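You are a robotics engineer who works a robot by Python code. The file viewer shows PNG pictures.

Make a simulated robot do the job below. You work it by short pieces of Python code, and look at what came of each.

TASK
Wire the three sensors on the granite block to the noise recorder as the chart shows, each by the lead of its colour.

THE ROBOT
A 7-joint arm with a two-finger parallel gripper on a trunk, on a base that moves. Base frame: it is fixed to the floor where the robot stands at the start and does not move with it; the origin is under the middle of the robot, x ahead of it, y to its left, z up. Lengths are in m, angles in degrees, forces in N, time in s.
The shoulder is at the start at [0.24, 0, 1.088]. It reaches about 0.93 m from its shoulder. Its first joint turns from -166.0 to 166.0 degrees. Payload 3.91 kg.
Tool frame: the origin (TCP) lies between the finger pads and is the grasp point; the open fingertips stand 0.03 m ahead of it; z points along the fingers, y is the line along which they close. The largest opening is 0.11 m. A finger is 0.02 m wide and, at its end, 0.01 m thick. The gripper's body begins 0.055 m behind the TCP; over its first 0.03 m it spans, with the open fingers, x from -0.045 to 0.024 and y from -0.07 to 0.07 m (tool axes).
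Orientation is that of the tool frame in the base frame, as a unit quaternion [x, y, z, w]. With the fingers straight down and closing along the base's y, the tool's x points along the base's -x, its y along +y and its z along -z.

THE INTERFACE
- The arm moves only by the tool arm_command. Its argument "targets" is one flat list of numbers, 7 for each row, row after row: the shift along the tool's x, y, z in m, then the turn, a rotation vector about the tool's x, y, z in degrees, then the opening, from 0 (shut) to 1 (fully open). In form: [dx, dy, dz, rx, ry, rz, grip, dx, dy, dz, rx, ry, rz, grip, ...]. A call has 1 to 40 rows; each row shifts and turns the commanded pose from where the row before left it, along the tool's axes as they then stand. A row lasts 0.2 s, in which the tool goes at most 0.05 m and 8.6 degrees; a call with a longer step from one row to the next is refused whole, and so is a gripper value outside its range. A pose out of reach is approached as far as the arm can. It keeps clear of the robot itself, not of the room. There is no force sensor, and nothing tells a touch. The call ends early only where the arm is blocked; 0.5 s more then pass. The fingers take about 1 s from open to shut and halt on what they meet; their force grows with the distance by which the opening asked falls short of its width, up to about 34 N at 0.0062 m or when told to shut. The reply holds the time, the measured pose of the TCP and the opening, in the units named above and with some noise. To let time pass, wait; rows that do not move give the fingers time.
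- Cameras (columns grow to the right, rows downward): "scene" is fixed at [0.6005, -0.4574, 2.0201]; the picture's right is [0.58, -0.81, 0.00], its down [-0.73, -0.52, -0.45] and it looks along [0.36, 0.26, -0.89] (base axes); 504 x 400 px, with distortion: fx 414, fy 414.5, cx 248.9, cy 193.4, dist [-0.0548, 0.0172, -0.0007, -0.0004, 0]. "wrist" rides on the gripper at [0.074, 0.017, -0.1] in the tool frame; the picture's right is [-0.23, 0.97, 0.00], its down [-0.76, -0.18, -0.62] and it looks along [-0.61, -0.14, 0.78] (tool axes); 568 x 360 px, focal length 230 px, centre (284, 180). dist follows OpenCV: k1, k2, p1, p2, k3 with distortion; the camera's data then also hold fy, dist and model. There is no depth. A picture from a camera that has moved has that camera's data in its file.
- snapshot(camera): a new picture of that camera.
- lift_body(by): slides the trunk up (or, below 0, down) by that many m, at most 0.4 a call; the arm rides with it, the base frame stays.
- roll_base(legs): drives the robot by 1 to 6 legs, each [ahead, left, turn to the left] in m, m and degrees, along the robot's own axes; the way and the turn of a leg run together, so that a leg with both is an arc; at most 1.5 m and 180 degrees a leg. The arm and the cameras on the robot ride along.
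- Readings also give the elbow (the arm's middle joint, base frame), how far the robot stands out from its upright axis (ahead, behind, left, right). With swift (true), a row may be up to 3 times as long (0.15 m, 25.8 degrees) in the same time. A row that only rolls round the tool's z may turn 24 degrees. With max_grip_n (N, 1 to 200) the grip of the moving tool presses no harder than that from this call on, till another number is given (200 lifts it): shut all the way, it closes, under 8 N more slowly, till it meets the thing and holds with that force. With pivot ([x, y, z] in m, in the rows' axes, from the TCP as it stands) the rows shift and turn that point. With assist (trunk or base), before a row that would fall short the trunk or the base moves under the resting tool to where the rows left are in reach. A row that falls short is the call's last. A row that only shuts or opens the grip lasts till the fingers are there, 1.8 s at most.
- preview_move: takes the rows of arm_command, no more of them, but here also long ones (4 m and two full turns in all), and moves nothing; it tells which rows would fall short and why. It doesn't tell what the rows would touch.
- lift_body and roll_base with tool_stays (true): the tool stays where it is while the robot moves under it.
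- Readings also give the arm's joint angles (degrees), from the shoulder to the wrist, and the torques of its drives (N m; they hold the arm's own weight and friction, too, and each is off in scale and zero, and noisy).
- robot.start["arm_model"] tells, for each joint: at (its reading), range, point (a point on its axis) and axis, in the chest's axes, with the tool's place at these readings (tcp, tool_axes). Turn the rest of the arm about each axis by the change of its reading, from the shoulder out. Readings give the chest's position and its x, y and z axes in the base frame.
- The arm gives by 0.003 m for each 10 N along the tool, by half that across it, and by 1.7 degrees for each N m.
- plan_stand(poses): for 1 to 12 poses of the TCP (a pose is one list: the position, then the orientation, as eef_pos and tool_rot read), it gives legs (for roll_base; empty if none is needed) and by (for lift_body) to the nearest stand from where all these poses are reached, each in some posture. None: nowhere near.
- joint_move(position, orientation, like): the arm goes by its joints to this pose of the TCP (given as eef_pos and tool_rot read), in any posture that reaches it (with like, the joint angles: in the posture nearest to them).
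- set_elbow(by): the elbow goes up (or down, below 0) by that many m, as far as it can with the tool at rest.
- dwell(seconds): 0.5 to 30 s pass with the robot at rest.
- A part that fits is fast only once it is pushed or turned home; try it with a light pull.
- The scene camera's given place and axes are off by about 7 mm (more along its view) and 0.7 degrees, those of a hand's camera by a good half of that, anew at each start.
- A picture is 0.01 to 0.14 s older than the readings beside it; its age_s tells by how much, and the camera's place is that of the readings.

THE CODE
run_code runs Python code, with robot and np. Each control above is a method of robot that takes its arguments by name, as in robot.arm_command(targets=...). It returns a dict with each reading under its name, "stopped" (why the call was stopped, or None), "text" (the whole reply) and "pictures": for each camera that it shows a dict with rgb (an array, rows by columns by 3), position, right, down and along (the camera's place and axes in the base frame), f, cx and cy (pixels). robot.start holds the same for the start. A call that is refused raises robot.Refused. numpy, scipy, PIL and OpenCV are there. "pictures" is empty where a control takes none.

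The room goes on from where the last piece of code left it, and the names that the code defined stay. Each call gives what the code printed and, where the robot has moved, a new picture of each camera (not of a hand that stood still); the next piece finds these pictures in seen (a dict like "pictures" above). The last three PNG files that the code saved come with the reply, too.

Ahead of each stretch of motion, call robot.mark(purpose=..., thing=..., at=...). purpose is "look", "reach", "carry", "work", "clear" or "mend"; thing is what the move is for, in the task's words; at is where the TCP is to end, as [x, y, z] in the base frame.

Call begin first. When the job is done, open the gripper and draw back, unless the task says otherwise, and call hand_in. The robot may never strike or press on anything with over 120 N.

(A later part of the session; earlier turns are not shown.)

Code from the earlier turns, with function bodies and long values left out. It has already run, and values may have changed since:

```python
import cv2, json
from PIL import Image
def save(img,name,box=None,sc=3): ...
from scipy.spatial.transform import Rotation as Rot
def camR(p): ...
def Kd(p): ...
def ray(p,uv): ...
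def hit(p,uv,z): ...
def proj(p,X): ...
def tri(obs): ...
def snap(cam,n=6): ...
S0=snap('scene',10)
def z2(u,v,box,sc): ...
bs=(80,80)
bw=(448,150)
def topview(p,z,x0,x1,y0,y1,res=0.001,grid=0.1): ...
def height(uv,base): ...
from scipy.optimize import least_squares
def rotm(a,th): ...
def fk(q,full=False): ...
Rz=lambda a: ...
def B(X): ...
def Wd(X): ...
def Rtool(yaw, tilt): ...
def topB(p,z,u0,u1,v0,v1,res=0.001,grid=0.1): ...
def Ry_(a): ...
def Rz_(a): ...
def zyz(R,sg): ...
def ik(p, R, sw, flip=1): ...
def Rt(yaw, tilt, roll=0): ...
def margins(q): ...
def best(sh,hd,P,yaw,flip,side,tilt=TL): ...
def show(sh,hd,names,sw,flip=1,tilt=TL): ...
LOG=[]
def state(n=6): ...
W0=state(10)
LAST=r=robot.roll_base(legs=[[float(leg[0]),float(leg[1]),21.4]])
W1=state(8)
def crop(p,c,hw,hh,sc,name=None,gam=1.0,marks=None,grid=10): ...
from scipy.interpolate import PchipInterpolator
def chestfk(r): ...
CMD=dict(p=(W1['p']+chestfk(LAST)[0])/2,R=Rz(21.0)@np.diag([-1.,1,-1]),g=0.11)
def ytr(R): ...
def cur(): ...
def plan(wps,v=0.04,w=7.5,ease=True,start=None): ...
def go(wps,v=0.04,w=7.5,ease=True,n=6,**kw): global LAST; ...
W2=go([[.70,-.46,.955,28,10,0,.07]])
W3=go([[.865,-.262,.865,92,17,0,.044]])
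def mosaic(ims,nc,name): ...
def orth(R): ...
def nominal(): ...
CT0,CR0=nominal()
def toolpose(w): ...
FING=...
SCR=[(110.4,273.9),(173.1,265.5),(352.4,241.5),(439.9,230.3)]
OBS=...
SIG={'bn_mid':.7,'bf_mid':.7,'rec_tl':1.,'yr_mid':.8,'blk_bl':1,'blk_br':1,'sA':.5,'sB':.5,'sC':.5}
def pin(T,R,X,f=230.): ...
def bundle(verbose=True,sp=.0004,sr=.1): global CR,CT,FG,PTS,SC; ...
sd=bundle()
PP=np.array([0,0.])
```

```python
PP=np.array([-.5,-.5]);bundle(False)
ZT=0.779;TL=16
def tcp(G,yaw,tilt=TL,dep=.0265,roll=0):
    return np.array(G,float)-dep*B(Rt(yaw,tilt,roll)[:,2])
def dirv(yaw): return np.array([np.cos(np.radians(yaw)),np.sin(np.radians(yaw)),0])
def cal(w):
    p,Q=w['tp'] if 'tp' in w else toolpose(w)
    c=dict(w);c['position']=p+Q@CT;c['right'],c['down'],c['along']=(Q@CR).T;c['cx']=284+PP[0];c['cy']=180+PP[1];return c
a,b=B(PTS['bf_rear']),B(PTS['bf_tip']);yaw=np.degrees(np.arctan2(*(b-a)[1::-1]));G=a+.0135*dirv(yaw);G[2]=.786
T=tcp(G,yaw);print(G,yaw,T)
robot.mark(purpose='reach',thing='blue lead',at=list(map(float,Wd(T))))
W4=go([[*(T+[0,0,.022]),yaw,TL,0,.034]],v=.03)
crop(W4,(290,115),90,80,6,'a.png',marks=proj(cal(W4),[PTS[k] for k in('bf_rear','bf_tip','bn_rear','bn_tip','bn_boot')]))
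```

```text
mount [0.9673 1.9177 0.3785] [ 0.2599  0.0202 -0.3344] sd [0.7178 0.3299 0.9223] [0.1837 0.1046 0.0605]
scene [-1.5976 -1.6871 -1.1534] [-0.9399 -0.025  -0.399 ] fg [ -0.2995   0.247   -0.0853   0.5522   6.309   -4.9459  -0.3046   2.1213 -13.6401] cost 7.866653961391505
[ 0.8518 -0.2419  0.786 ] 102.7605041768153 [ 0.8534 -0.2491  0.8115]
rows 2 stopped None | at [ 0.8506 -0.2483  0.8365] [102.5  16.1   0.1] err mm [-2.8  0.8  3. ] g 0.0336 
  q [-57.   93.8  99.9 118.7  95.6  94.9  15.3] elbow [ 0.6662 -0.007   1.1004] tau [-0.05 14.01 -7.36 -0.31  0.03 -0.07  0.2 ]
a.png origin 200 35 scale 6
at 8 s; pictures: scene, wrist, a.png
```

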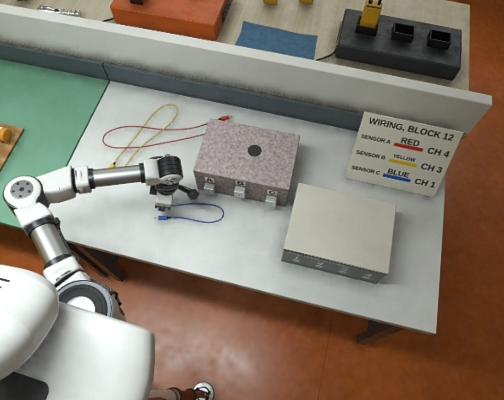

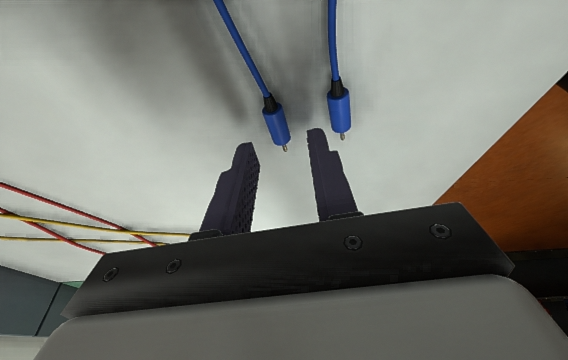

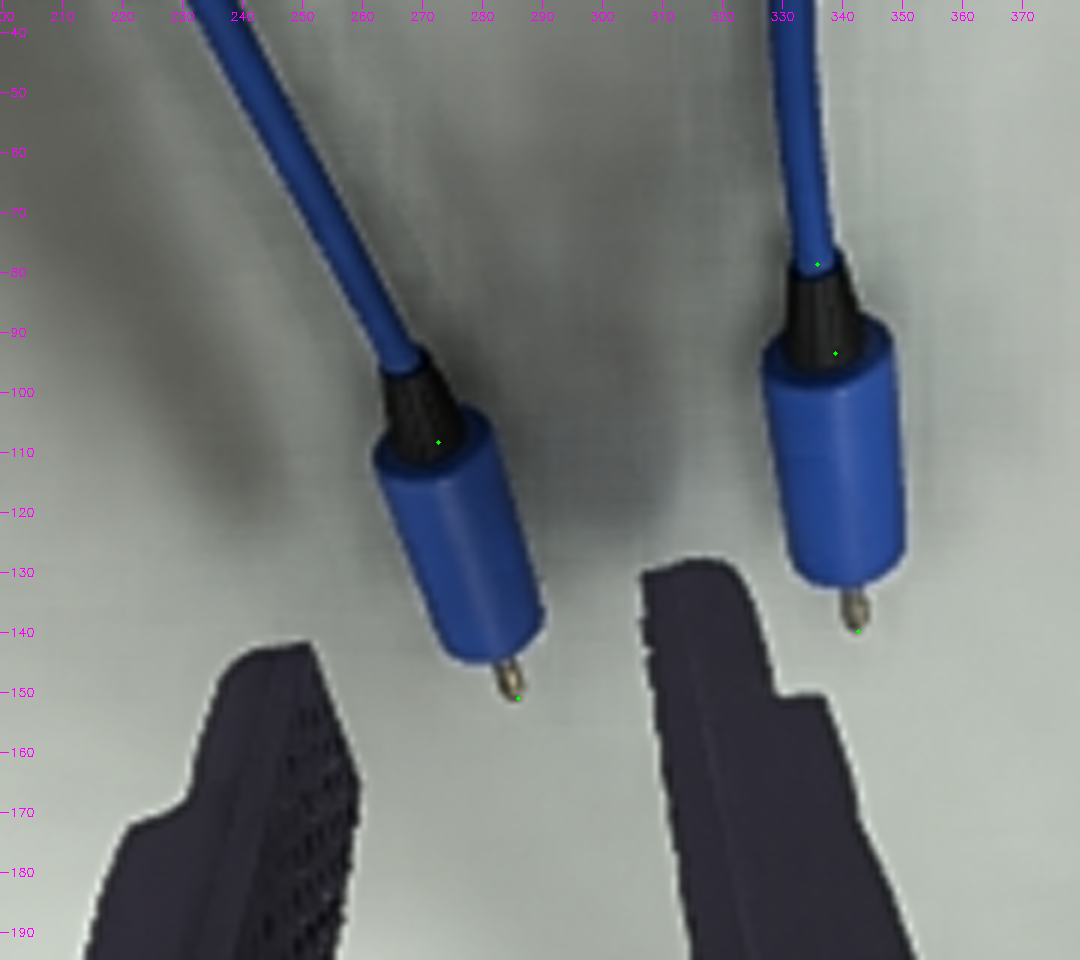

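```python
print(B(CMD['p']),B(toolpose(W4)[0]),ytr(toolpose(W4)[1]),B(chestfk(W4['rd'])[0]))
for w in(W2,W3): print(B(toolpose(w)[0]),ytr(toolpose(w)[1]))
x=snap('wrist',2);print(B(toolpose(x)[0]),B(toolpose(seen['wrist'])[0]),B(toolpose(LAST['pictures']['wrist'])[0]) if LAST['pictures'] else None)
print(W4['rd'])
```

```text
[ 0.8534 -0.2491  0.8335] [ 0.8518 -0.2483  0.8372] (np.float64(102.51515131865531), np.float64(16.03687453508217), np.float64(0.030792571753900853)) [ 0.8524 -0.247   0.8367]
[ 0.6998 -0.4608  0.9558] (np.float64(27.767519075267753), np.float64(9.816870806783868), np.float64(0.19590740238821824))
[ 0.8653 -0.2639  0.8656] (np.float64(92.09160821567588), np.float64(16.762538794871755), np.float64(0.23374538158041713))
[ 0.8518 -0.2483  0.8372] [ 0.8518 -0.2483  0.8372] None
{'stopped': None, 'time': 7.7, 'eef_pos': [0.8825, 0.0792, 0.8365], 'tool_rot': [0.874, -0.466, -0.124, -0.065], 'grip_width': 0.0336, 'joint angles': [-57.0, 93.8, 99.9, 118.7, 95.6, 94.9, 15.3], 'joint torques': [-0.05, 14.01, -7.36, -0.31, 0.03, -0.07, 0.2], 'elbow': [0.6228, 0.2366, 1.1004], "joints allow a turn about the tool's z of": [150.0, -190.0], 'trunk travel left (down, up)': [-0.603, 0.08], 'robot x, y, heading': [0.2916, -0.1925, 21.1], 'stands out': [0.718, 0.34, 0.353, 0.34], 'chest position': [0.4209, -0.1424, 1.0824], 'chest axes': [[0.9341, 0.3569, 0.0001], [-0.3569, 0.9341, 0.0001], [-0.0001, -0.0001, 1.0]]}
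at 8 s; pictures: none, as the robot has not moved
```

```python
mosaic([crop(W4,c,16,16,14,grid=5,gam=.7) for c in[(272,105),(283,146),(338,90),(342,135),(252,153),(312,135)]],3,'a.png')
```

```text
at 8 s; pictures: a.png
```

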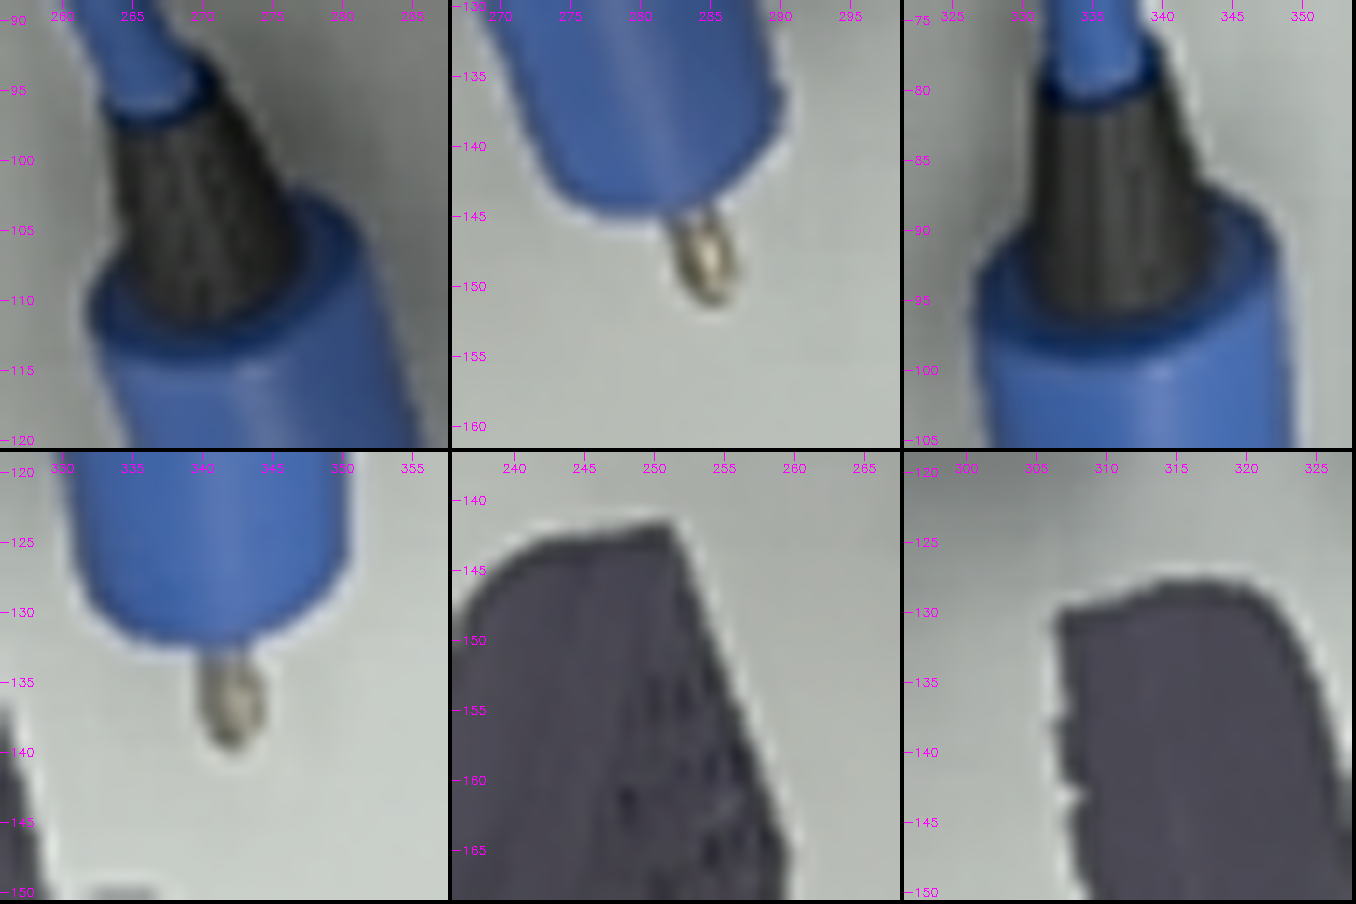

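```python
for k,uv in dict(bf_rear=(271.6,108.3),bf_tip=(285.3,151.2),bn_rear=(337.6,93.1),bn_tip=(342.2,139.8),bn_boot=(335.4,78.7)).items(): OBS[k].append((W4,uv))
FING.append((0.034,[(251.3,141.3),(259.9,165.3),(306.2,129.8),None]))
bundle(True,sp=.0006,sr=.12)
a,b=B(PTS['bf_rear']),B(PTS['bf_tip']);yaw=np.degrees(np.arctan2(*(b-a)[1::-1]));G=a+.0135*dirv(yaw);G[2]=.786
T=tcp(G,yaw);print(G,yaw,T)
W5=go([[*T,yaw,TL,0,.034]],v=.012)
print(B(toolpose(W5)[0]),W5['rd']['chest position'])
crop(W5,(290,135),90,80,6,'a.png',marks=proj(cal(W5),[PTS[k] for k in('bf_rear','bf_tip','bn_rear','bn_tip','bn_boot')]))
```

```text
fing 0.111 [0.06 0.09]
fing 0.111 [0.01 0.19]
fing 0.111 [ 0.24 -0.05]
fing 0.111 [ 0.05 -0.21]
fing 0.071 [-0.02 -0.06]
fing 0.071 [ 0.07 -0.23]
fing 0.071 [-0.16  0.04]
fing 0.0505 [0.12 0.06]
fing 0.0505 [-0.21 -0.07]
fing 0.0505 [-0.1  -0.18]
fing 0.035 [ 0.09 -0.12]
fing 0.035 [0.17 0.39]
fing 0.035 [-0.29  0.2 ]
screw [-0.23 -0.13]
screw [ 0.18 -0.06]
screw [0.18 0.25]
screw [-0.15 -0.07]
bn_tip [ 0.8025 -0.2253  0.7873] [[0.2, 0.2], [-0.0, -0.1], [0.1, -0.0], [-0.1, -0.0]]
bf_tip [ 0.8458 -0.2146  0.7865] [[0.1, 0.1], [-0.0, 0.1], [0.0, -0.1]]
bn_rear [ 0.8134 -0.2648  0.7863] [[-0.2, -0.1], [-0.2, -0.1], [0.2, 0.1]]
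bf_rear [ 0.855  -0.2552  0.786 ] [[-0.3, -0.1], [-0.1, 0.1], [0.1, 0.0]]
bn_boot [ 0.8169 -0.2748  0.7867] [[0.4, 0.1], [0.1, -0.1], [-0.1, -0.0]]
bn_mid [ 0.8095 -0.2516  0.787 ] [[-0.4, -0.1], [-0.1, -0.1], [0.0, 0.1]]
bf_mid [ 0.8521 -0.2412  0.786 ] [[-0.2, 0.1], [-0.3, -0.1], [0.0, 0.0]]
ch1 [ 0.7686 -0.6947  0.8237] [[0.0, 0.1], [0.0, -0.0]]
rec_bl [ 0.7686 -0.6514  0.7834] [[-0.0, -0.1], [-0.0, 0.1], [-0.0, 0.0]]
rec_tl [ 0.7686 -0.6513  0.898 ] [[0.4, -0.7], [-0.1, 0.2], [0.3, -0.4]]
yr_mid [ 0.9275 -0.0548  0.7884] [[-0.0, 0.3], [-0.1, -0.1], [-0.2, -0.4], [0.0, 0.1]]
yr_boot [ 0.9497 -0.0624  0.7891] [[-0.1, -0.0], [0.1, 0.2], [0.1, -0.0]]
sA [ 0.9152 -0.3781  0.8309] [[0.1, 0.0], [0.1, 0.0]]
sB [ 0.9202 -0.4775  0.8516] [[-0.0, -0.0], [-0.0, -0.0]]
sC [ 0.9238 -0.5774  0.8293] [[0.0, 0.0], [0.0, 0.0]]
blk_bl [ 0.9399 -0.328   0.7819] [[-0.2, 0.0], [-0.3, 0.0]]
blk_br [ 0.9538 -0.6264  0.7793] [[0.1, 0.1], [0.1, 0.1]]
mount [ 1.053   2.0495 -0.0608] [ 0.2315 -0.0012 -0.3225] sd [0.7252 0.3201 0.8742] [0.1951 0.1062 0.0616]
scene [-1.678  -1.7729 -1.0573] [-0.9314 -0.0197 -0.3581] fg [ -0.2954   0.0049  -0.0026   1.0233   6.5308  -4.7188  -0.1776   1.9486 -13.9309] cost 10.641580208374695
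[[ 0.01  0.    0.01 -0.01 -0.01  0.  ]
 [-0.09  0.08 -0.03 -0.03  0.02 -0.02]
 [ 0.04 -0.09 -0.03  0.03  0.02 -0.01]
 [ 0.32  0.02  0.12  0.03 -0.01 -0.  ]
 [-0.26 -0.01 -0.06 -0.01  0.    0.01]]
[ 0.8521 -0.242   0.786 ] 102.80610962045138 [ 0.8537 -0.2491  0.8115]
rows 3 stopped None | at [ 0.8524 -0.2493  0.8133] [102.5  16.    0.1] err mm [-1.3 -0.2  1.8] g 0.0336 
  q [-56.2  92.2 102.6 117.9  98.1  93.3  14.8] elbow [ 0.6735 -0.0111  1.0916] tau [ 0.11 14.38 -7.52 -0.41  0.05 -0.05  0.15]
[ 0.851  -0.2506  0.8128] [0.4209, -0.1423, 1.0824]
a.png origin 200 55 scale 6
at 9 s; pictures: scene, wrist, a.png
```

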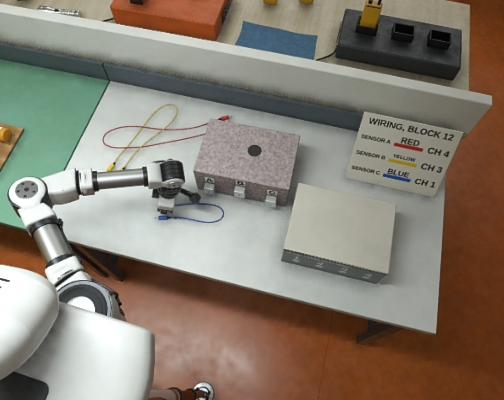

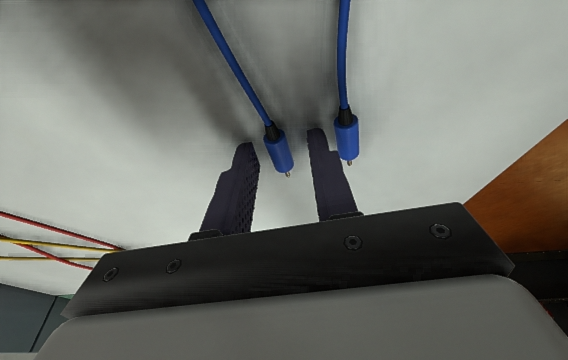

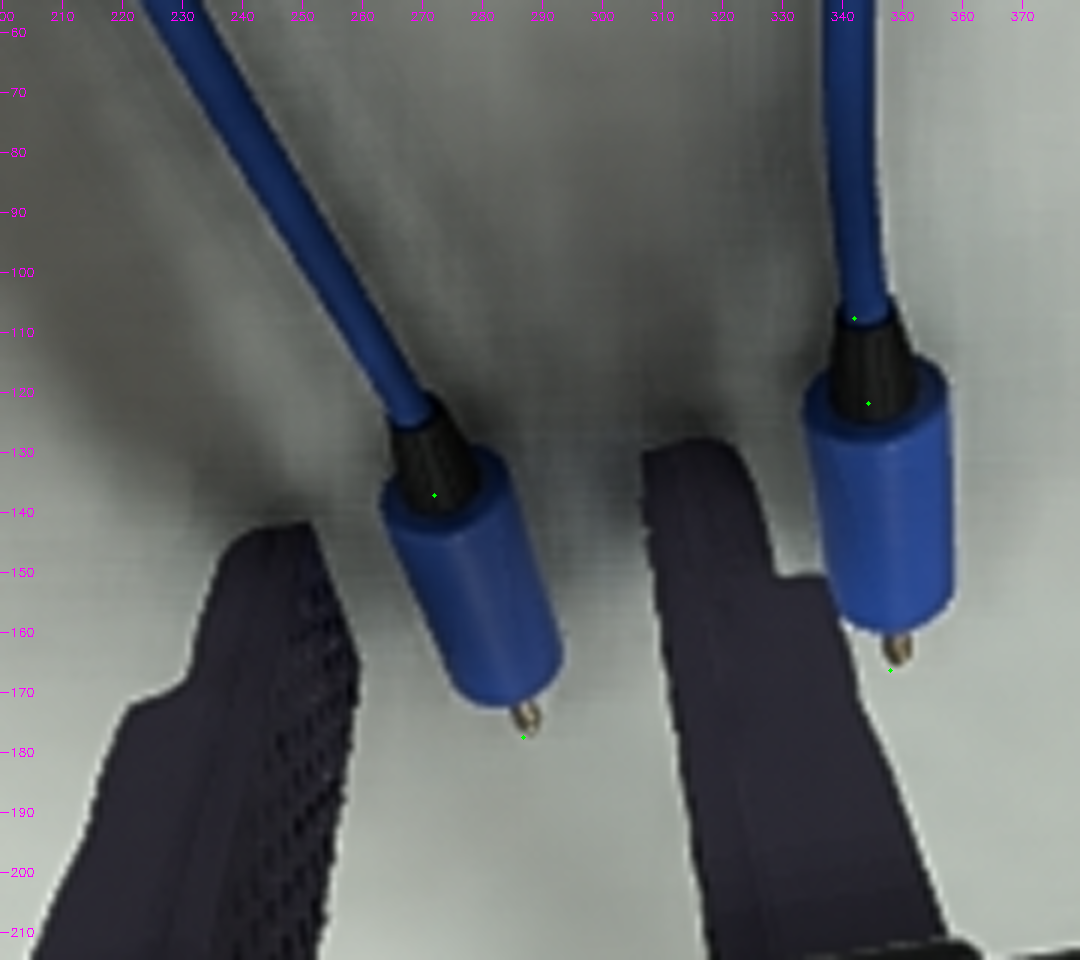

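```python
def toolpose(w):
    R=orth(camR(w))@CR0.T;p=w['position']-R@CT0
    if 'rd' in w:
        pf,Rf=chestfk(w['rd']);return .4*p+.4*w['p']+.2*pf,Rot.from_matrix([R,w['R'],orth(Rf)]).mean().as_matrix()
    return p,R
CT0,CR0=nominal()
for k,uv in dict(bf_rear=(273.2,135.8),bf_tip=(287.8,177.0),bn_rear=(345.6,120.6),bn_tip=(349.3,165.6),bn_boot=(343.4,106.5)).items(): OBS[k].append((W5,uv))
bundle(True,sp=.0005,sr=.1)
p,Q=W5['tp'];print('tool',B(p),ytr(Q),B(CMD['p']))
for k in('bf_rear','bf_tip'): print(Q.T@(PTS[k]-p))
```

```text
fing 0.111 [0.08 0.11]
fing 0.111 [0.03 0.19]
fing 0.111 [ 0.23 -0.07]
fing 0.111 [ 0.06 -0.23]
fing 0.071 [-0.02 -0.04]
fing 0.071 [ 0.07 -0.23]
fing 0.071 [-0.17  0.03]
fing 0.0505 [0.11 0.07]
fing 0.0505 [-0.21 -0.07]
fing 0.0505 [-0.11 -0.19]
fing 0.035 [ 0.07 -0.11]
fing 0.035 [0.17 0.4 ]
fing 0.035 [-0.29  0.2 ]
screw [-0.2  -0.14]
screw [ 0.15 -0.07]
screw [0.16 0.26]
screw [-0.12 -0.06]
bn_tip [ 0.8026 -0.2252  0.7874] [[0.2, 0.2], [0.0, -0.1], [0.2, -0.0], [0.0, -0.0], [-0.2, -0.1]]
bf_tip [ 0.8459 -0.2146  0.7869] [[0.1, 0.2], [0.0, 0.2], [0.1, 0.0], [-0.0, -0.2]]
bn_rear [ 0.8135 -0.2644  0.7861] [[-0.2, -0.1], [-0.2, -0.1], [0.1, 0.1], [0.1, 0.1]]
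bf_rear [ 0.8551 -0.2547  0.7858] [[-0.3, -0.1], [-0.1, 0.0], [0.0, -0.0], [0.1, 0.1]]
bn_boot [ 0.817  -0.2744  0.7866] [[0.4, 0.1], [0.1, -0.1], [-0.2, -0.0], [0.1, 0.0]]
bn_mid [ 0.8096 -0.2512  0.7869] [[-0.4, -0.1], [-0.1, -0.1], [0.0, 0.1]]
bf_mid [ 0.8522 -0.2409  0.786 ] [[-0.2, 0.1], [-0.3, -0.1], [0.0, 0.0]]
ch1 [ 0.7684 -0.6941  0.8243] [[0.0, 0.1], [0.0, -0.0]]
rec_bl [ 0.7684 -0.651   0.784 ] [[-0.1, -0.1], [-0.0, 0.0], [-0.1, 0.0]]
rec_tl [ 0.7684 -0.6508  0.8984] [[0.3, -0.8], [-0.1, 0.2], [0.3, -0.4]]
yr_mid [ 0.9277 -0.0543  0.7882] [[-0.1, 0.4], [-0.1, -0.2], [-0.1, -0.3], [-0.3, -0.1]]
yr_boot [ 0.9496 -0.0623  0.7888] [[-0.1, 0.0], [0.1, 0.3], [0.1, -0.0]]
sA [ 0.9151 -0.378   0.8311] [[0.1, 0.0], [0.1, 0.0]]
sB [ 0.92   -0.4774  0.852 ] [[-0.0, -0.0], [-0.0, -0.0]]
sC [ 0.9234 -0.5772  0.8297] [[0.0, 0.0], [0.0, 0.0]]
blk_bl [ 0.9398 -0.328   0.7822] [[-0.2, 0.0], [-0.3, 0.0]]
blk_br [ 0.9534 -0.6261  0.7799] [[0.1, 0.1], [0.1, 0.1]]
mount [ 0.8862  2.072  -0.0173] [ 0.2213 -0.0313 -0.3302] sd [0.6773 0.309  0.8602] [0.1646 0.1005 0.0595]
scene [-1.4933 -1.4741 -1.5089] [-0.9369 -0.0256 -0.3429] fg [ -0.2959   0.0188  -0.0376   1.0433   6.5471  -4.5974  -0.1074   1.8447 -13.8998] cost 11.729816885333248
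[[ 0.01 -0.05 -0.06  0.04  0.02  0.02]
 [-0.03  0.06  0.03 -0.03 -0.   -0.01]
 [-0.03  0.01  0.02  0.    0.   -0.01]
 [ 0.11 -0.21  0.13  0.01 -0.01 -0.  ]
 [ 0.08  0.25  0.04  0.   -0.01 -0.01]
 [-0.15 -0.06 -0.16 -0.    0.01  0.01]]
tool [ 0.8519 -0.2496  0.8129] (np.float64(102.43926876296608), np.float64(15.986064747549952), np.float64(0.08614996856988584)) [ 0.8537 -0.2491  0.8115]
[ 0.013  -0.0021  0.0245]
[-0.0269 -0.0018  0.0348]
at 9 s; pictures: none, as the robot has not moved
```

```python
def sync(w):
    p,Q=w['tp'] if 'tp' in w else toolpose(w);CMD['p']=p.copy();CMD['R']=Q.copy()
def grasp(T,yaw,tilt=TL,roll=0,pre=.022):
    global LAST
    rows,p,R,Q=plan([[*T,yaw,tilt,roll,pre]],v=.01)
    rows=np.vstack([rows,[0,0,0,0,0,0,0]])
    LAST=r=robot.arm_command(targets=[float(x) for x in rows.ravel()]);CMD.update(p=p,R=R,g=0.)
    s=state();print(r['stopped'],'g',s['g'],'at',B(toolpose(s)[0]),np.round(ytr(toolpose(s)[1]),1),'cmd',B(p),'tau',s['tau']);return s
sync(W5)
W6=grasp([.8538,-.2489,.8118],102.7)
crop(W6,(283,145),50,50,10,'a.png',gam=.7)
```

```text
None g 0.0126 at [ 0.8544 -0.2494  0.812 ] [102.9  16.    0. ] cmd [ 0.8538 -0.2489  0.8118] tau [ 0.02 13.97 -6.13  0.07 -0.27 -0.06  0.14]
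a.png origin 233 95 scale 10
at 10 s; pictures: scene, wrist, a.png
```

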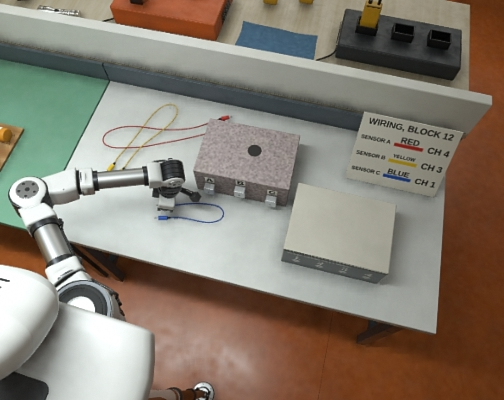

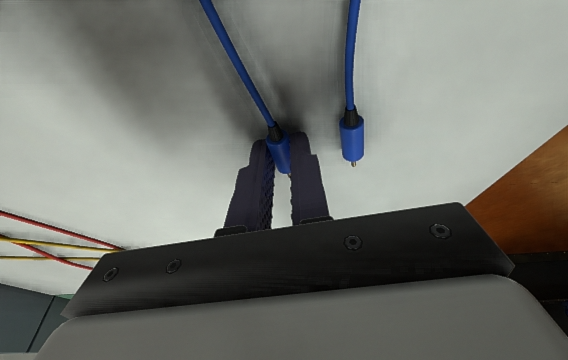

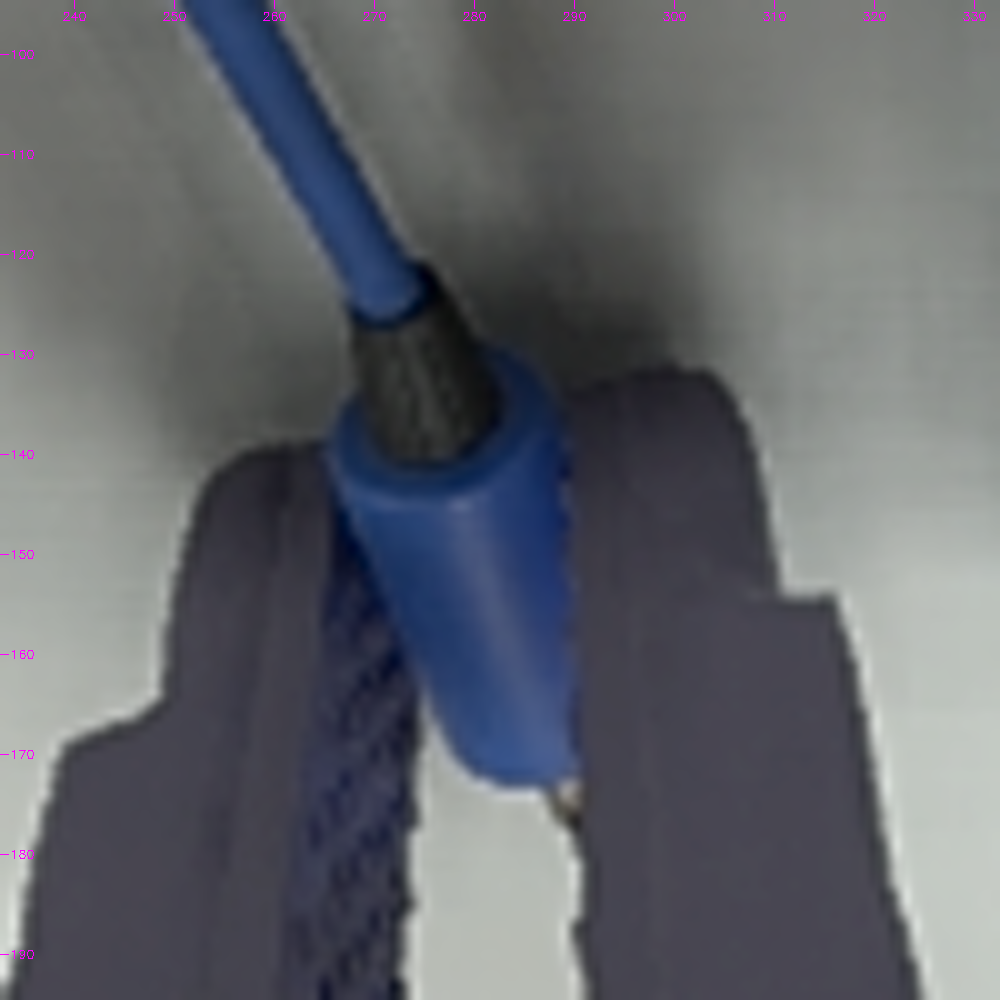

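```python
for n,uv in dict(recTfl=z2(142,957,(260,90),6),recTfr=z2(771,1102,(260,90),6),recTbl=z2(231,557,(260,90),6),recTbr=z2(821,692,(260,90),6)).items(): print(n,B(hit(SC,uv,.898)))
for n,uv in dict(tl=(104,694),tr=(1308,1000),bl=(328,241)).items(): print(n,B(hit(SC,z2(*uv,(0,0),3),ZT)))
sync(W6)
def wp(G,yaw,g=0.,tilt=TL,roll=0): return [*tcp(G,yaw,tilt,roll=roll),yaw,tilt,roll,g]
robot.mark(purpose='carry',thing='blue lead',at=list(map(float,Wd(tcp([.752,-.694,.824],0)))))
W7=go([wp([.852,-.25,.82],100),wp([.845,-.40,.855],62),wp([.775,-.55,.85],24),wp([.708,-.64,.835],3)])
save(W7['rgb'][::-1,::-1],'a.png',None,2.5)
S1=snap('scene');save(S1['rgb'],'b.png',(130,150,350,320),5)
```

```text
recTfl [ 0.767  -0.6503  0.898 ]
recTfr [ 0.7716 -0.9476  0.898 ]
recTbl [ 0.9849 -0.6478  0.898 ]
recTbr [ 0.9859 -0.9482  0.898 ]
tl [0.6609 0.1362 0.779 ]
tr [ 0.6692 -1.1365  0.779 ]
bl [1.2983 0.1465 0.779 ]
rows 15 stopped None | at [ 0.6996 -0.6393  0.8569] [ 3.1 16.1 -0.2] err mm [-1.2  1.1 -3.6] g 0.0126 
  q [ -0.8  94.8  97.3 122.3 103.   90.4  54.2] elbow [ 0.7993 -0.3186  1.1098] tau [-0.26 14.31 -8.21 -0.73  0.09 -0.15  0.14]
at 13 s; pictures: scene, wrist, a.png, b.png
```

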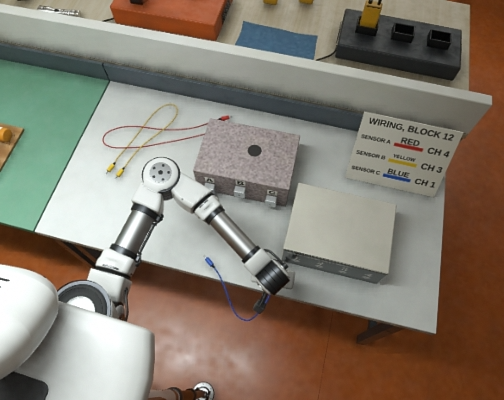

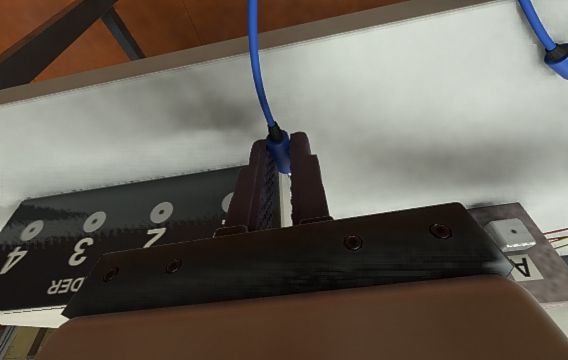

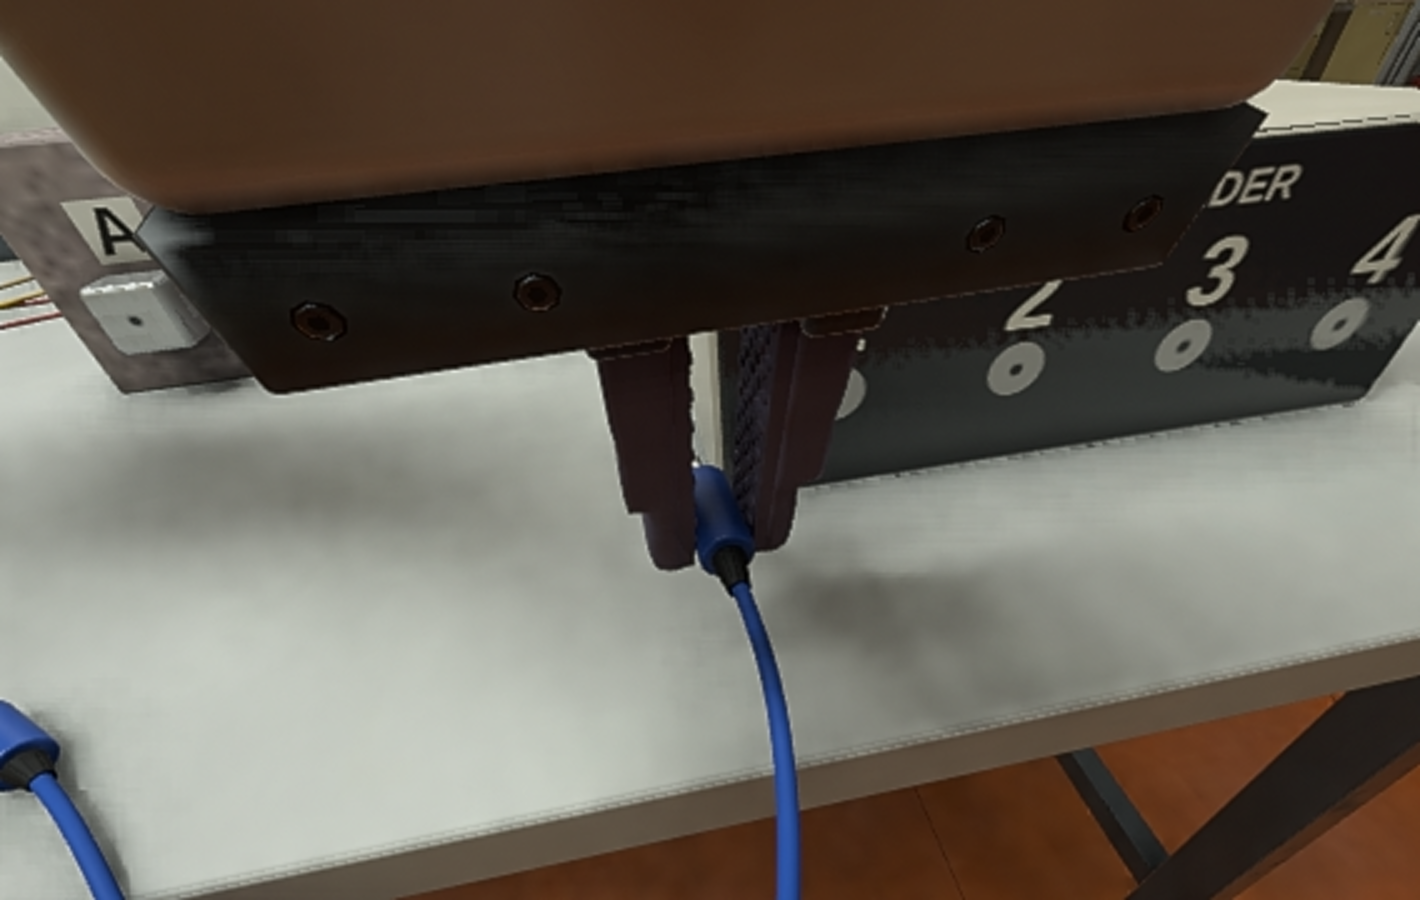

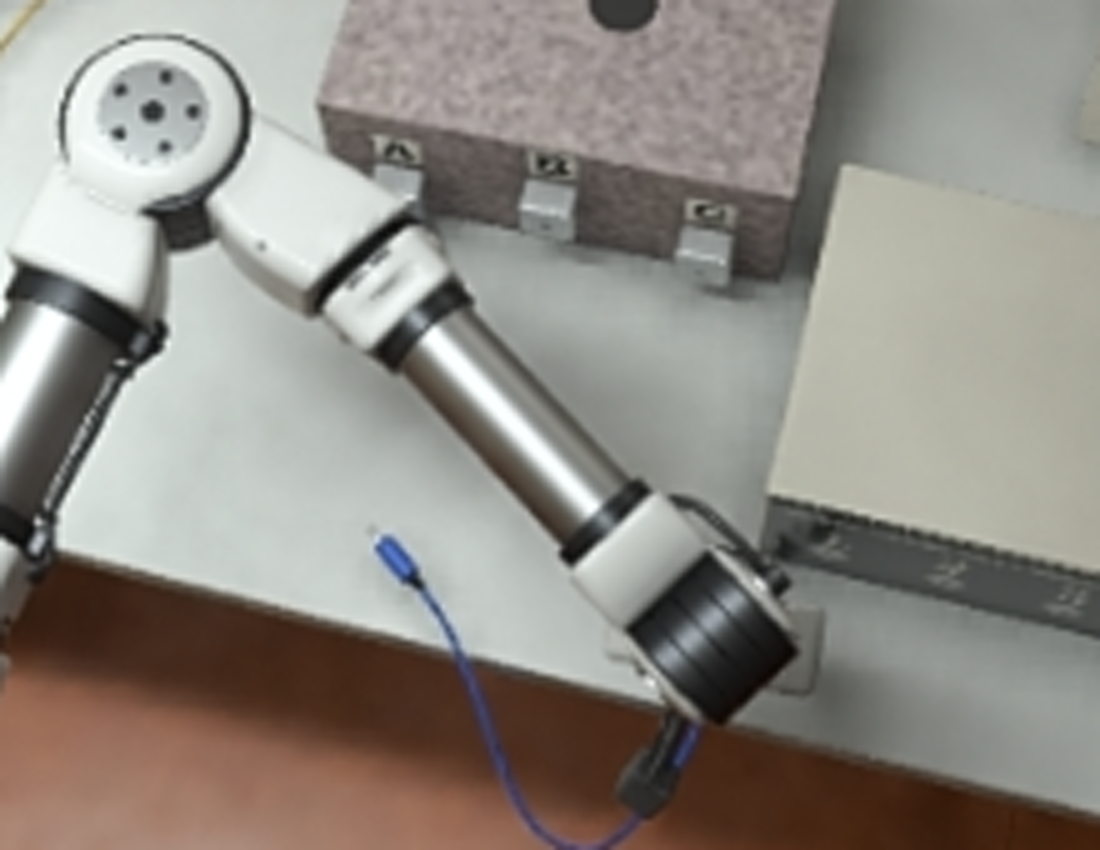

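```python
def scal(s):
    c=dict(SC);c['rgb']=s['rgb'];return c
Image.fromarray(topB(scal(S1),ZT+.005,0.5,1.0,-0.85,-0.2,0.0006,.05)).save('a.png')
mosaic([crop(W7,c,16,16,12,grid=5,gam=.7) for c in[(161,212),(95,221),(32,229),(513,231),(226,203),(555,60),(276,133),(285,170)]],4,'b.png')
print(B(hit(scal(S1),z2(392,556,(130,150),5),.786)),B(hit(scal(S1),z2(420,588,(130,150),5),.786)))
```

```text
[ 0.7096 -0.4355  0.786 ] [ 0.6947 -0.4579  0.786 ]
at 13 s; pictures: a.png, b.png
```

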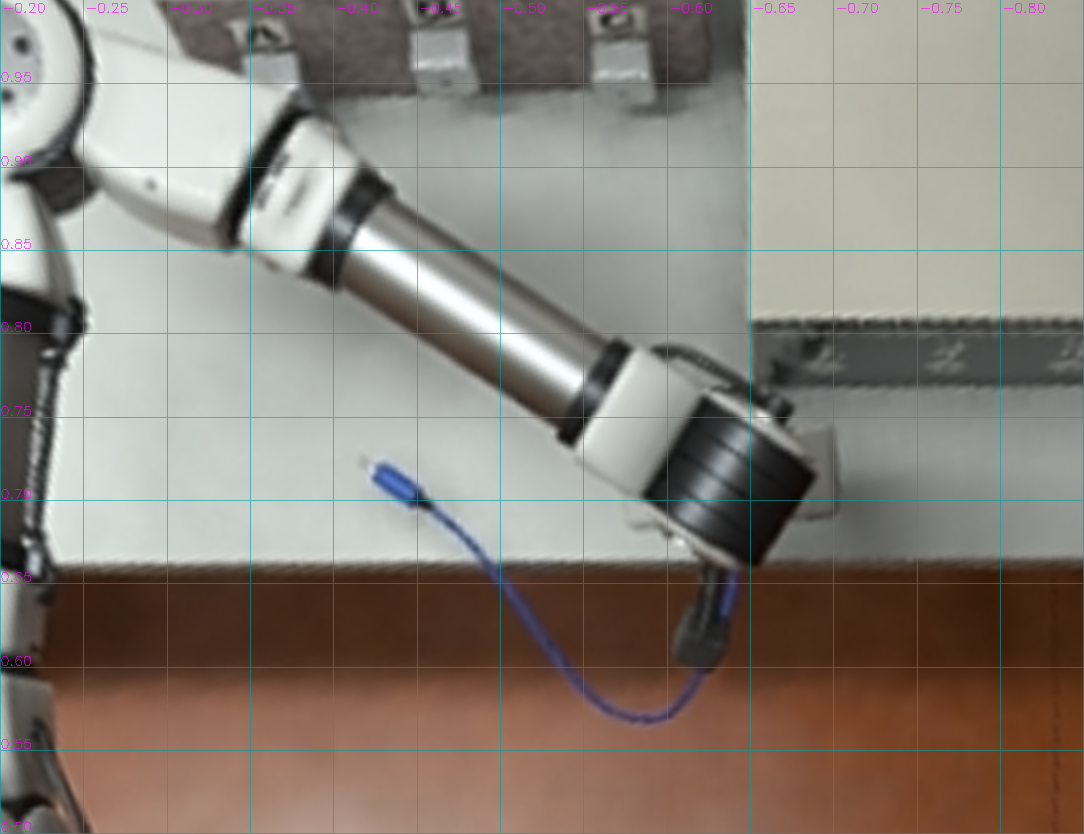

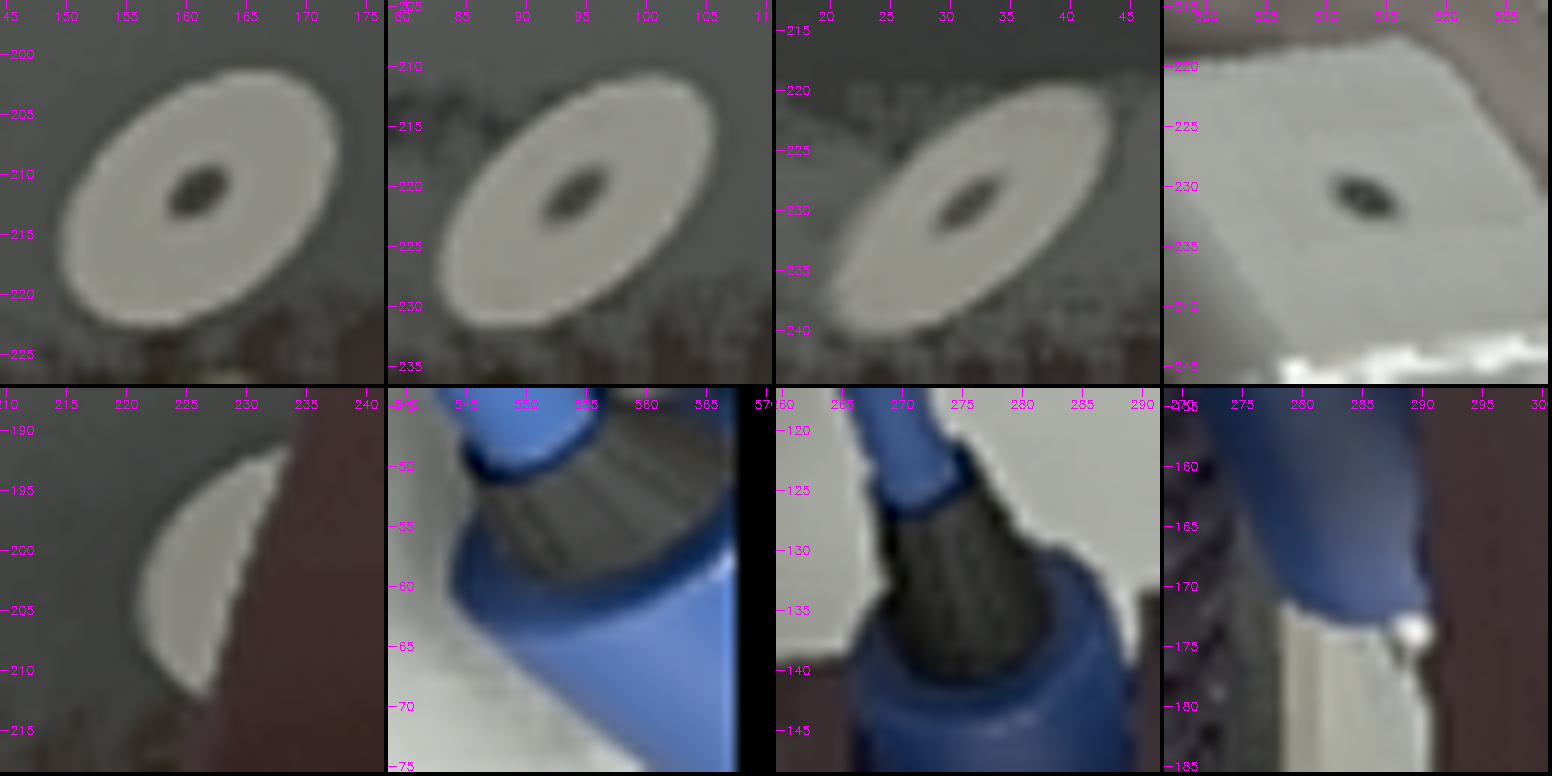

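```python
import time
def resample(P,l):
    P=np.array(P,float);d=np.r_[0,np.cumsum(np.linalg.norm(np.diff(P,axis=0),axis=1))]
    from scipy.interpolate import CubicSpline
    f=CubicSpline(d,P);s=np.linspace(0,d[-1],1000);Q=f(s);d2=np.r_[0,np.cumsum(np.linalg.norm(np.diff(Q,axis=0),axis=1))]
    n=int(round(d2[-1]/l));t=np.linspace(0,d2[-1],n+1);return np.stack([np.interp(t,d2,Q[:,k]) for k in range(P.shape[1])],1),d2[-1]
def tv2px(u,v): return proj(S0,Wd([1.45-v*.001,.25-u*.001,.775]))[0]
def trace(pts): return np.array([B(hit(SC,tv2px(u,v),ZT+.002)) for u,v in pts])
blue=trace([(503,562),(540,548),(590,530),(640,523),(668,532),(679,555),(665,580),(625,592),(570,594),(513,603)])
BOX=[(.945,1.15,-.628,-.325,.90),(.769,.986,-.948,-.650,.898)]
def rod(X,V,par,path,dt=5e-4,rec=None,boxes=BOX):
    # X[b,n,3]; nodes 0,1 = held plug (body centre, boot end); last two = free plug; path: list of (T, G, dir)
    EI,mp,mu,dm=[np.array(p)[:,None,None] for p in par];nb,n,_=X.shape;L0=rod.L0
    m=np.full((nb,n,1),.019*L0[2]);m[:,-1:]=mp*.75;m[:,-2:-1]+=mp*.25
    rad=np.full((1,n),.002);rad[0,-1]=.007;rad[0,-2]=.006
    ts=np.array([p[0] for p in path]);Gs=np.array([p[1] for p in path]);Ds=np.array([p[2] for p in path]);tt=np.arange(0,ts[-1],dt)
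    Gi=np.stack([np.interp(tt,ts,Gs[:,k]) for k in range(3)],1);Di=np.stack([np.interp(tt,ts,Ds[:,k]) for k in range(3)],1)
    kb=EI/L0[2];L=L0[None,:,None]
    for G,D in zip(Gi,Di):
        X[:,0]=G;X[:,1]=G-L0[0]*D
        E=X[:,1:]-X[:,:-1];l=np.sqrt((E*E).sum(2,keepdims=True));t=E/l;dV=V[:,1:]-V[:,:-1]
        f=(150*(l-L)+.05*(dV*t).sum(2,keepdims=True))*t
        tv=t+dm*dV/l
        c=np.zeros_like(t);dd=(tv[:,1:]-tv[:,:-1])*kb;c[:,1:]+=dd;c[:,:-1]-=dd
        f+=(c-(c*t).sum(2,keepdims=True)*t)/l
        F=np.zeros_like(X);F[:,:-1]+=f;F[:,1:]-=f
        V+=dt*(F/m-3*V);V[...,2]-=9.81*dt
        du=X[...,0]-.663;dz=ZT-X[...,2];r=rad
        # signed distance to the bench top with its front edge (rounded 6 mm)
        a=np.maximum(.006-du,0);b=np.maximum(.006-dz,0);h=np.hypot(a,b)+1e-9;pen=(r+.006-h)*(dz<.03)
        N=np.zeros_like(X);N[...,0]=-a/h;N[...,2]=b/h
        for (u0,u1,v0,v1,zt) in boxes:
            qx=X[...,0]-np.clip(X[...,0],u0+.004,u1-.004);qy=X[...,1]-np.clip(X[...,1],v0+.004,v1-.004);qz=np.maximum(X[...,2]-zt+.004,0);hh=np.sqrt(qx*qx+qy*qy+qz*qz)+1e-9;pp=np.maximum(r+.006-hh,0)
            V+=(np.stack([qx,qy,qz],2)*(pp/hh*.2/dt*.2)[...,None])
        vn=(V*N).sum(2);J=np.where(pen>0,np.maximum(pen*.05/dt-vn,0),0)
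        V+=J[...,None]*N;vt=V-(V*N).sum(2,keepdims=True)*N;s=np.sqrt((vt*vt).sum(2))+1e-12
        V-=vt*np.minimum(1,mu[...,0]*J/s)[...,None];V[:,:2]=0
        X+=dt*V
    return X,V
def mkpath(pts,t0=0):  # (dt,G,yaw), finely sampled
    t=np.cumsum([p[0] for p in pts]);A=np.array([[*p[1],p[2]] for p in pts]);f=PchipInterpolator(t,A);tt=np.linspace(t[0],t[-1],80)
    return [(x,a[:3],dirv(a[3])) for x,a in zip(tt,f(tt))]
C,Lb=resample(blue,.02);print(Lb,len(C))
X0=np.vstack([[.852,-.242,.786],C,[.8096,-.251,.786]]);X0[1]=X0[0]-.0245*dirv(102.7);X0[-2]=[.817,-.2744,.785];X0[2:-2,2]=ZT+.003
rod.L0=np.linalg.norm(np.diff(X0,axis=0),axis=1);print(rod.L0)
rng=np.random.default_rng(0);nb=240
par=[np.exp(rng.uniform(np.log(1.5e-5),np.log(4e-4),nb)),np.exp(rng.uniform(np.log(.002),np.log(.02),nb)),rng.uniform(.15,1,nb),np.full(nb,.0004)]
p1=mkpath([(0,[.852,-.242,.786],102.7),(.3,[.852,-.242,.786],102.7),(.25,[.852,-.25,.82],100),(1.0,[.845,-.40,.855],62),(1.0,[.775,-.55,.85],24),(.7,[.707,-.639,.832],3),(.8,[.707,-.639,.832],3)])
t0=time.time();X,V=rod(np.repeat(X0[None],nb,0),np.zeros((nb,len(X0),3)),par,p1,boxes=[]);print(time.time()-t0)
obs=np.array([proj(SC,Wd([1.0-v*.0006,-.2-u*.0006,ZT+.005]))[0] for u,v in[(470,540),(510,595),(560,660),(600,705),(640,720),(680,712),(700,675)]])
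sc=[]
for x in X:
    if not np.isfinite(x).all(): sc.append(1e9);continue
    uv=proj(SC,Wd(resample(x,.003)[0]));e=np.array([np.linalg.norm(uv-o,axis=1).min() for o in obs])*.003
    sc.append(np.sqrt((e**2).mean())+np.linalg.norm(x[-1]-[.7096,-.4355,.786]))
sc=np.array(sc);o=np.argsort(sc)[:16]
for i in o: print(round(sc[i],3),'EI %.1e mp %.4f mu %.2f'%(par[0][i],par[1][i],par[2][i]),X[i,-1],'low',X[i,:,2].min().round(3),X[i,:,0].min().round(3))
```

```text
0.3789428527626148 20
[0.0245 0.0192 0.0199 0.0199 0.0199 0.0199 0.0199 0.0199 0.0199 0.0196 0.0195 0.0196 0.0198 0.0199 0.0199 0.0199 0.0199 0.0199 0.0199 0.0202 0.0246]
19.804076194763184
0.17 EI 1.9e-04 mp 0.0039 mu 0.34 [ 0.6791 -0.3121  0.7917] low 0.741 0.616
0.177 EI 3.8e-04 mp 0.0026 mu 0.98 [ 0.7342 -0.3052  0.786 ] low 0.779 0.618
0.179 EI 3.2e-04 mp 0.0095 mu 0.29 [ 0.6989 -0.3005  0.786 ] low 0.768 0.612
0.185 EI 2.6e-04 mp 0.0053 mu 0.34 [ 0.6769 -0.2987  0.7888] low 0.756 0.614
0.185 EI 2.1e-04 mp 0.0104 mu 0.22 [ 0.7479 -0.303   0.786 ] low 0.779 0.627
0.189 EI 3.1e-04 mp 0.0049 mu 0.50 [ 0.7021 -0.2919  0.786 ] low 0.774 0.618
0.19 EI 3.0e-04 mp 0.0133 mu 0.29 [ 0.757  -0.3025  0.786 ] low 0.781 0.628
0.192 EI 3.1e-04 mp 0.0086 mu 0.40 [ 0.7479 -0.2975  0.786 ] low 0.781 0.628
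0.192 EI 3.7e-04 mp 0.0072 mu 0.50 [ 0.7371 -0.2938  0.786 ] low 0.781 0.625
0.195 EI 2.3e-04 mp 0.0025 mu 0.56 [ 0.7137 -0.2886  0.786 ] low 0.775 0.625
0.196 EI 3.4e-04 mp 0.0031 mu 0.72 [ 0.71   -0.2867  0.786 ] low 0.778 0.623
0.196 EI 9.8e-05 mp 0.0066 mu 0.17 [ 0.7666 -0.3031  0.786 ] low 0.779 0.637
0.196 EI 3.0e-04 mp 0.0115 mu 0.36 [ 0.7643 -0.3005  0.786 ] low 0.781 0.632
0.199 EI 1.6e-04 mp 0.0076 mu 0.26 [ 0.7668 -0.3007  0.786 ] low 0.781 0.635
0.199 EI 2.2e-04 mp 0.0048 mu 0.44 [ 0.7573 -0.2962  0.786 ] low 0.781 0.633
0.201 EI 2.6e-04 mp 0.0135 mu 0.31 [ 0.7711 -0.3008  0.786 ] low 0.781 0.635
at 13 s; pictures: none, as the robot has not moved
```

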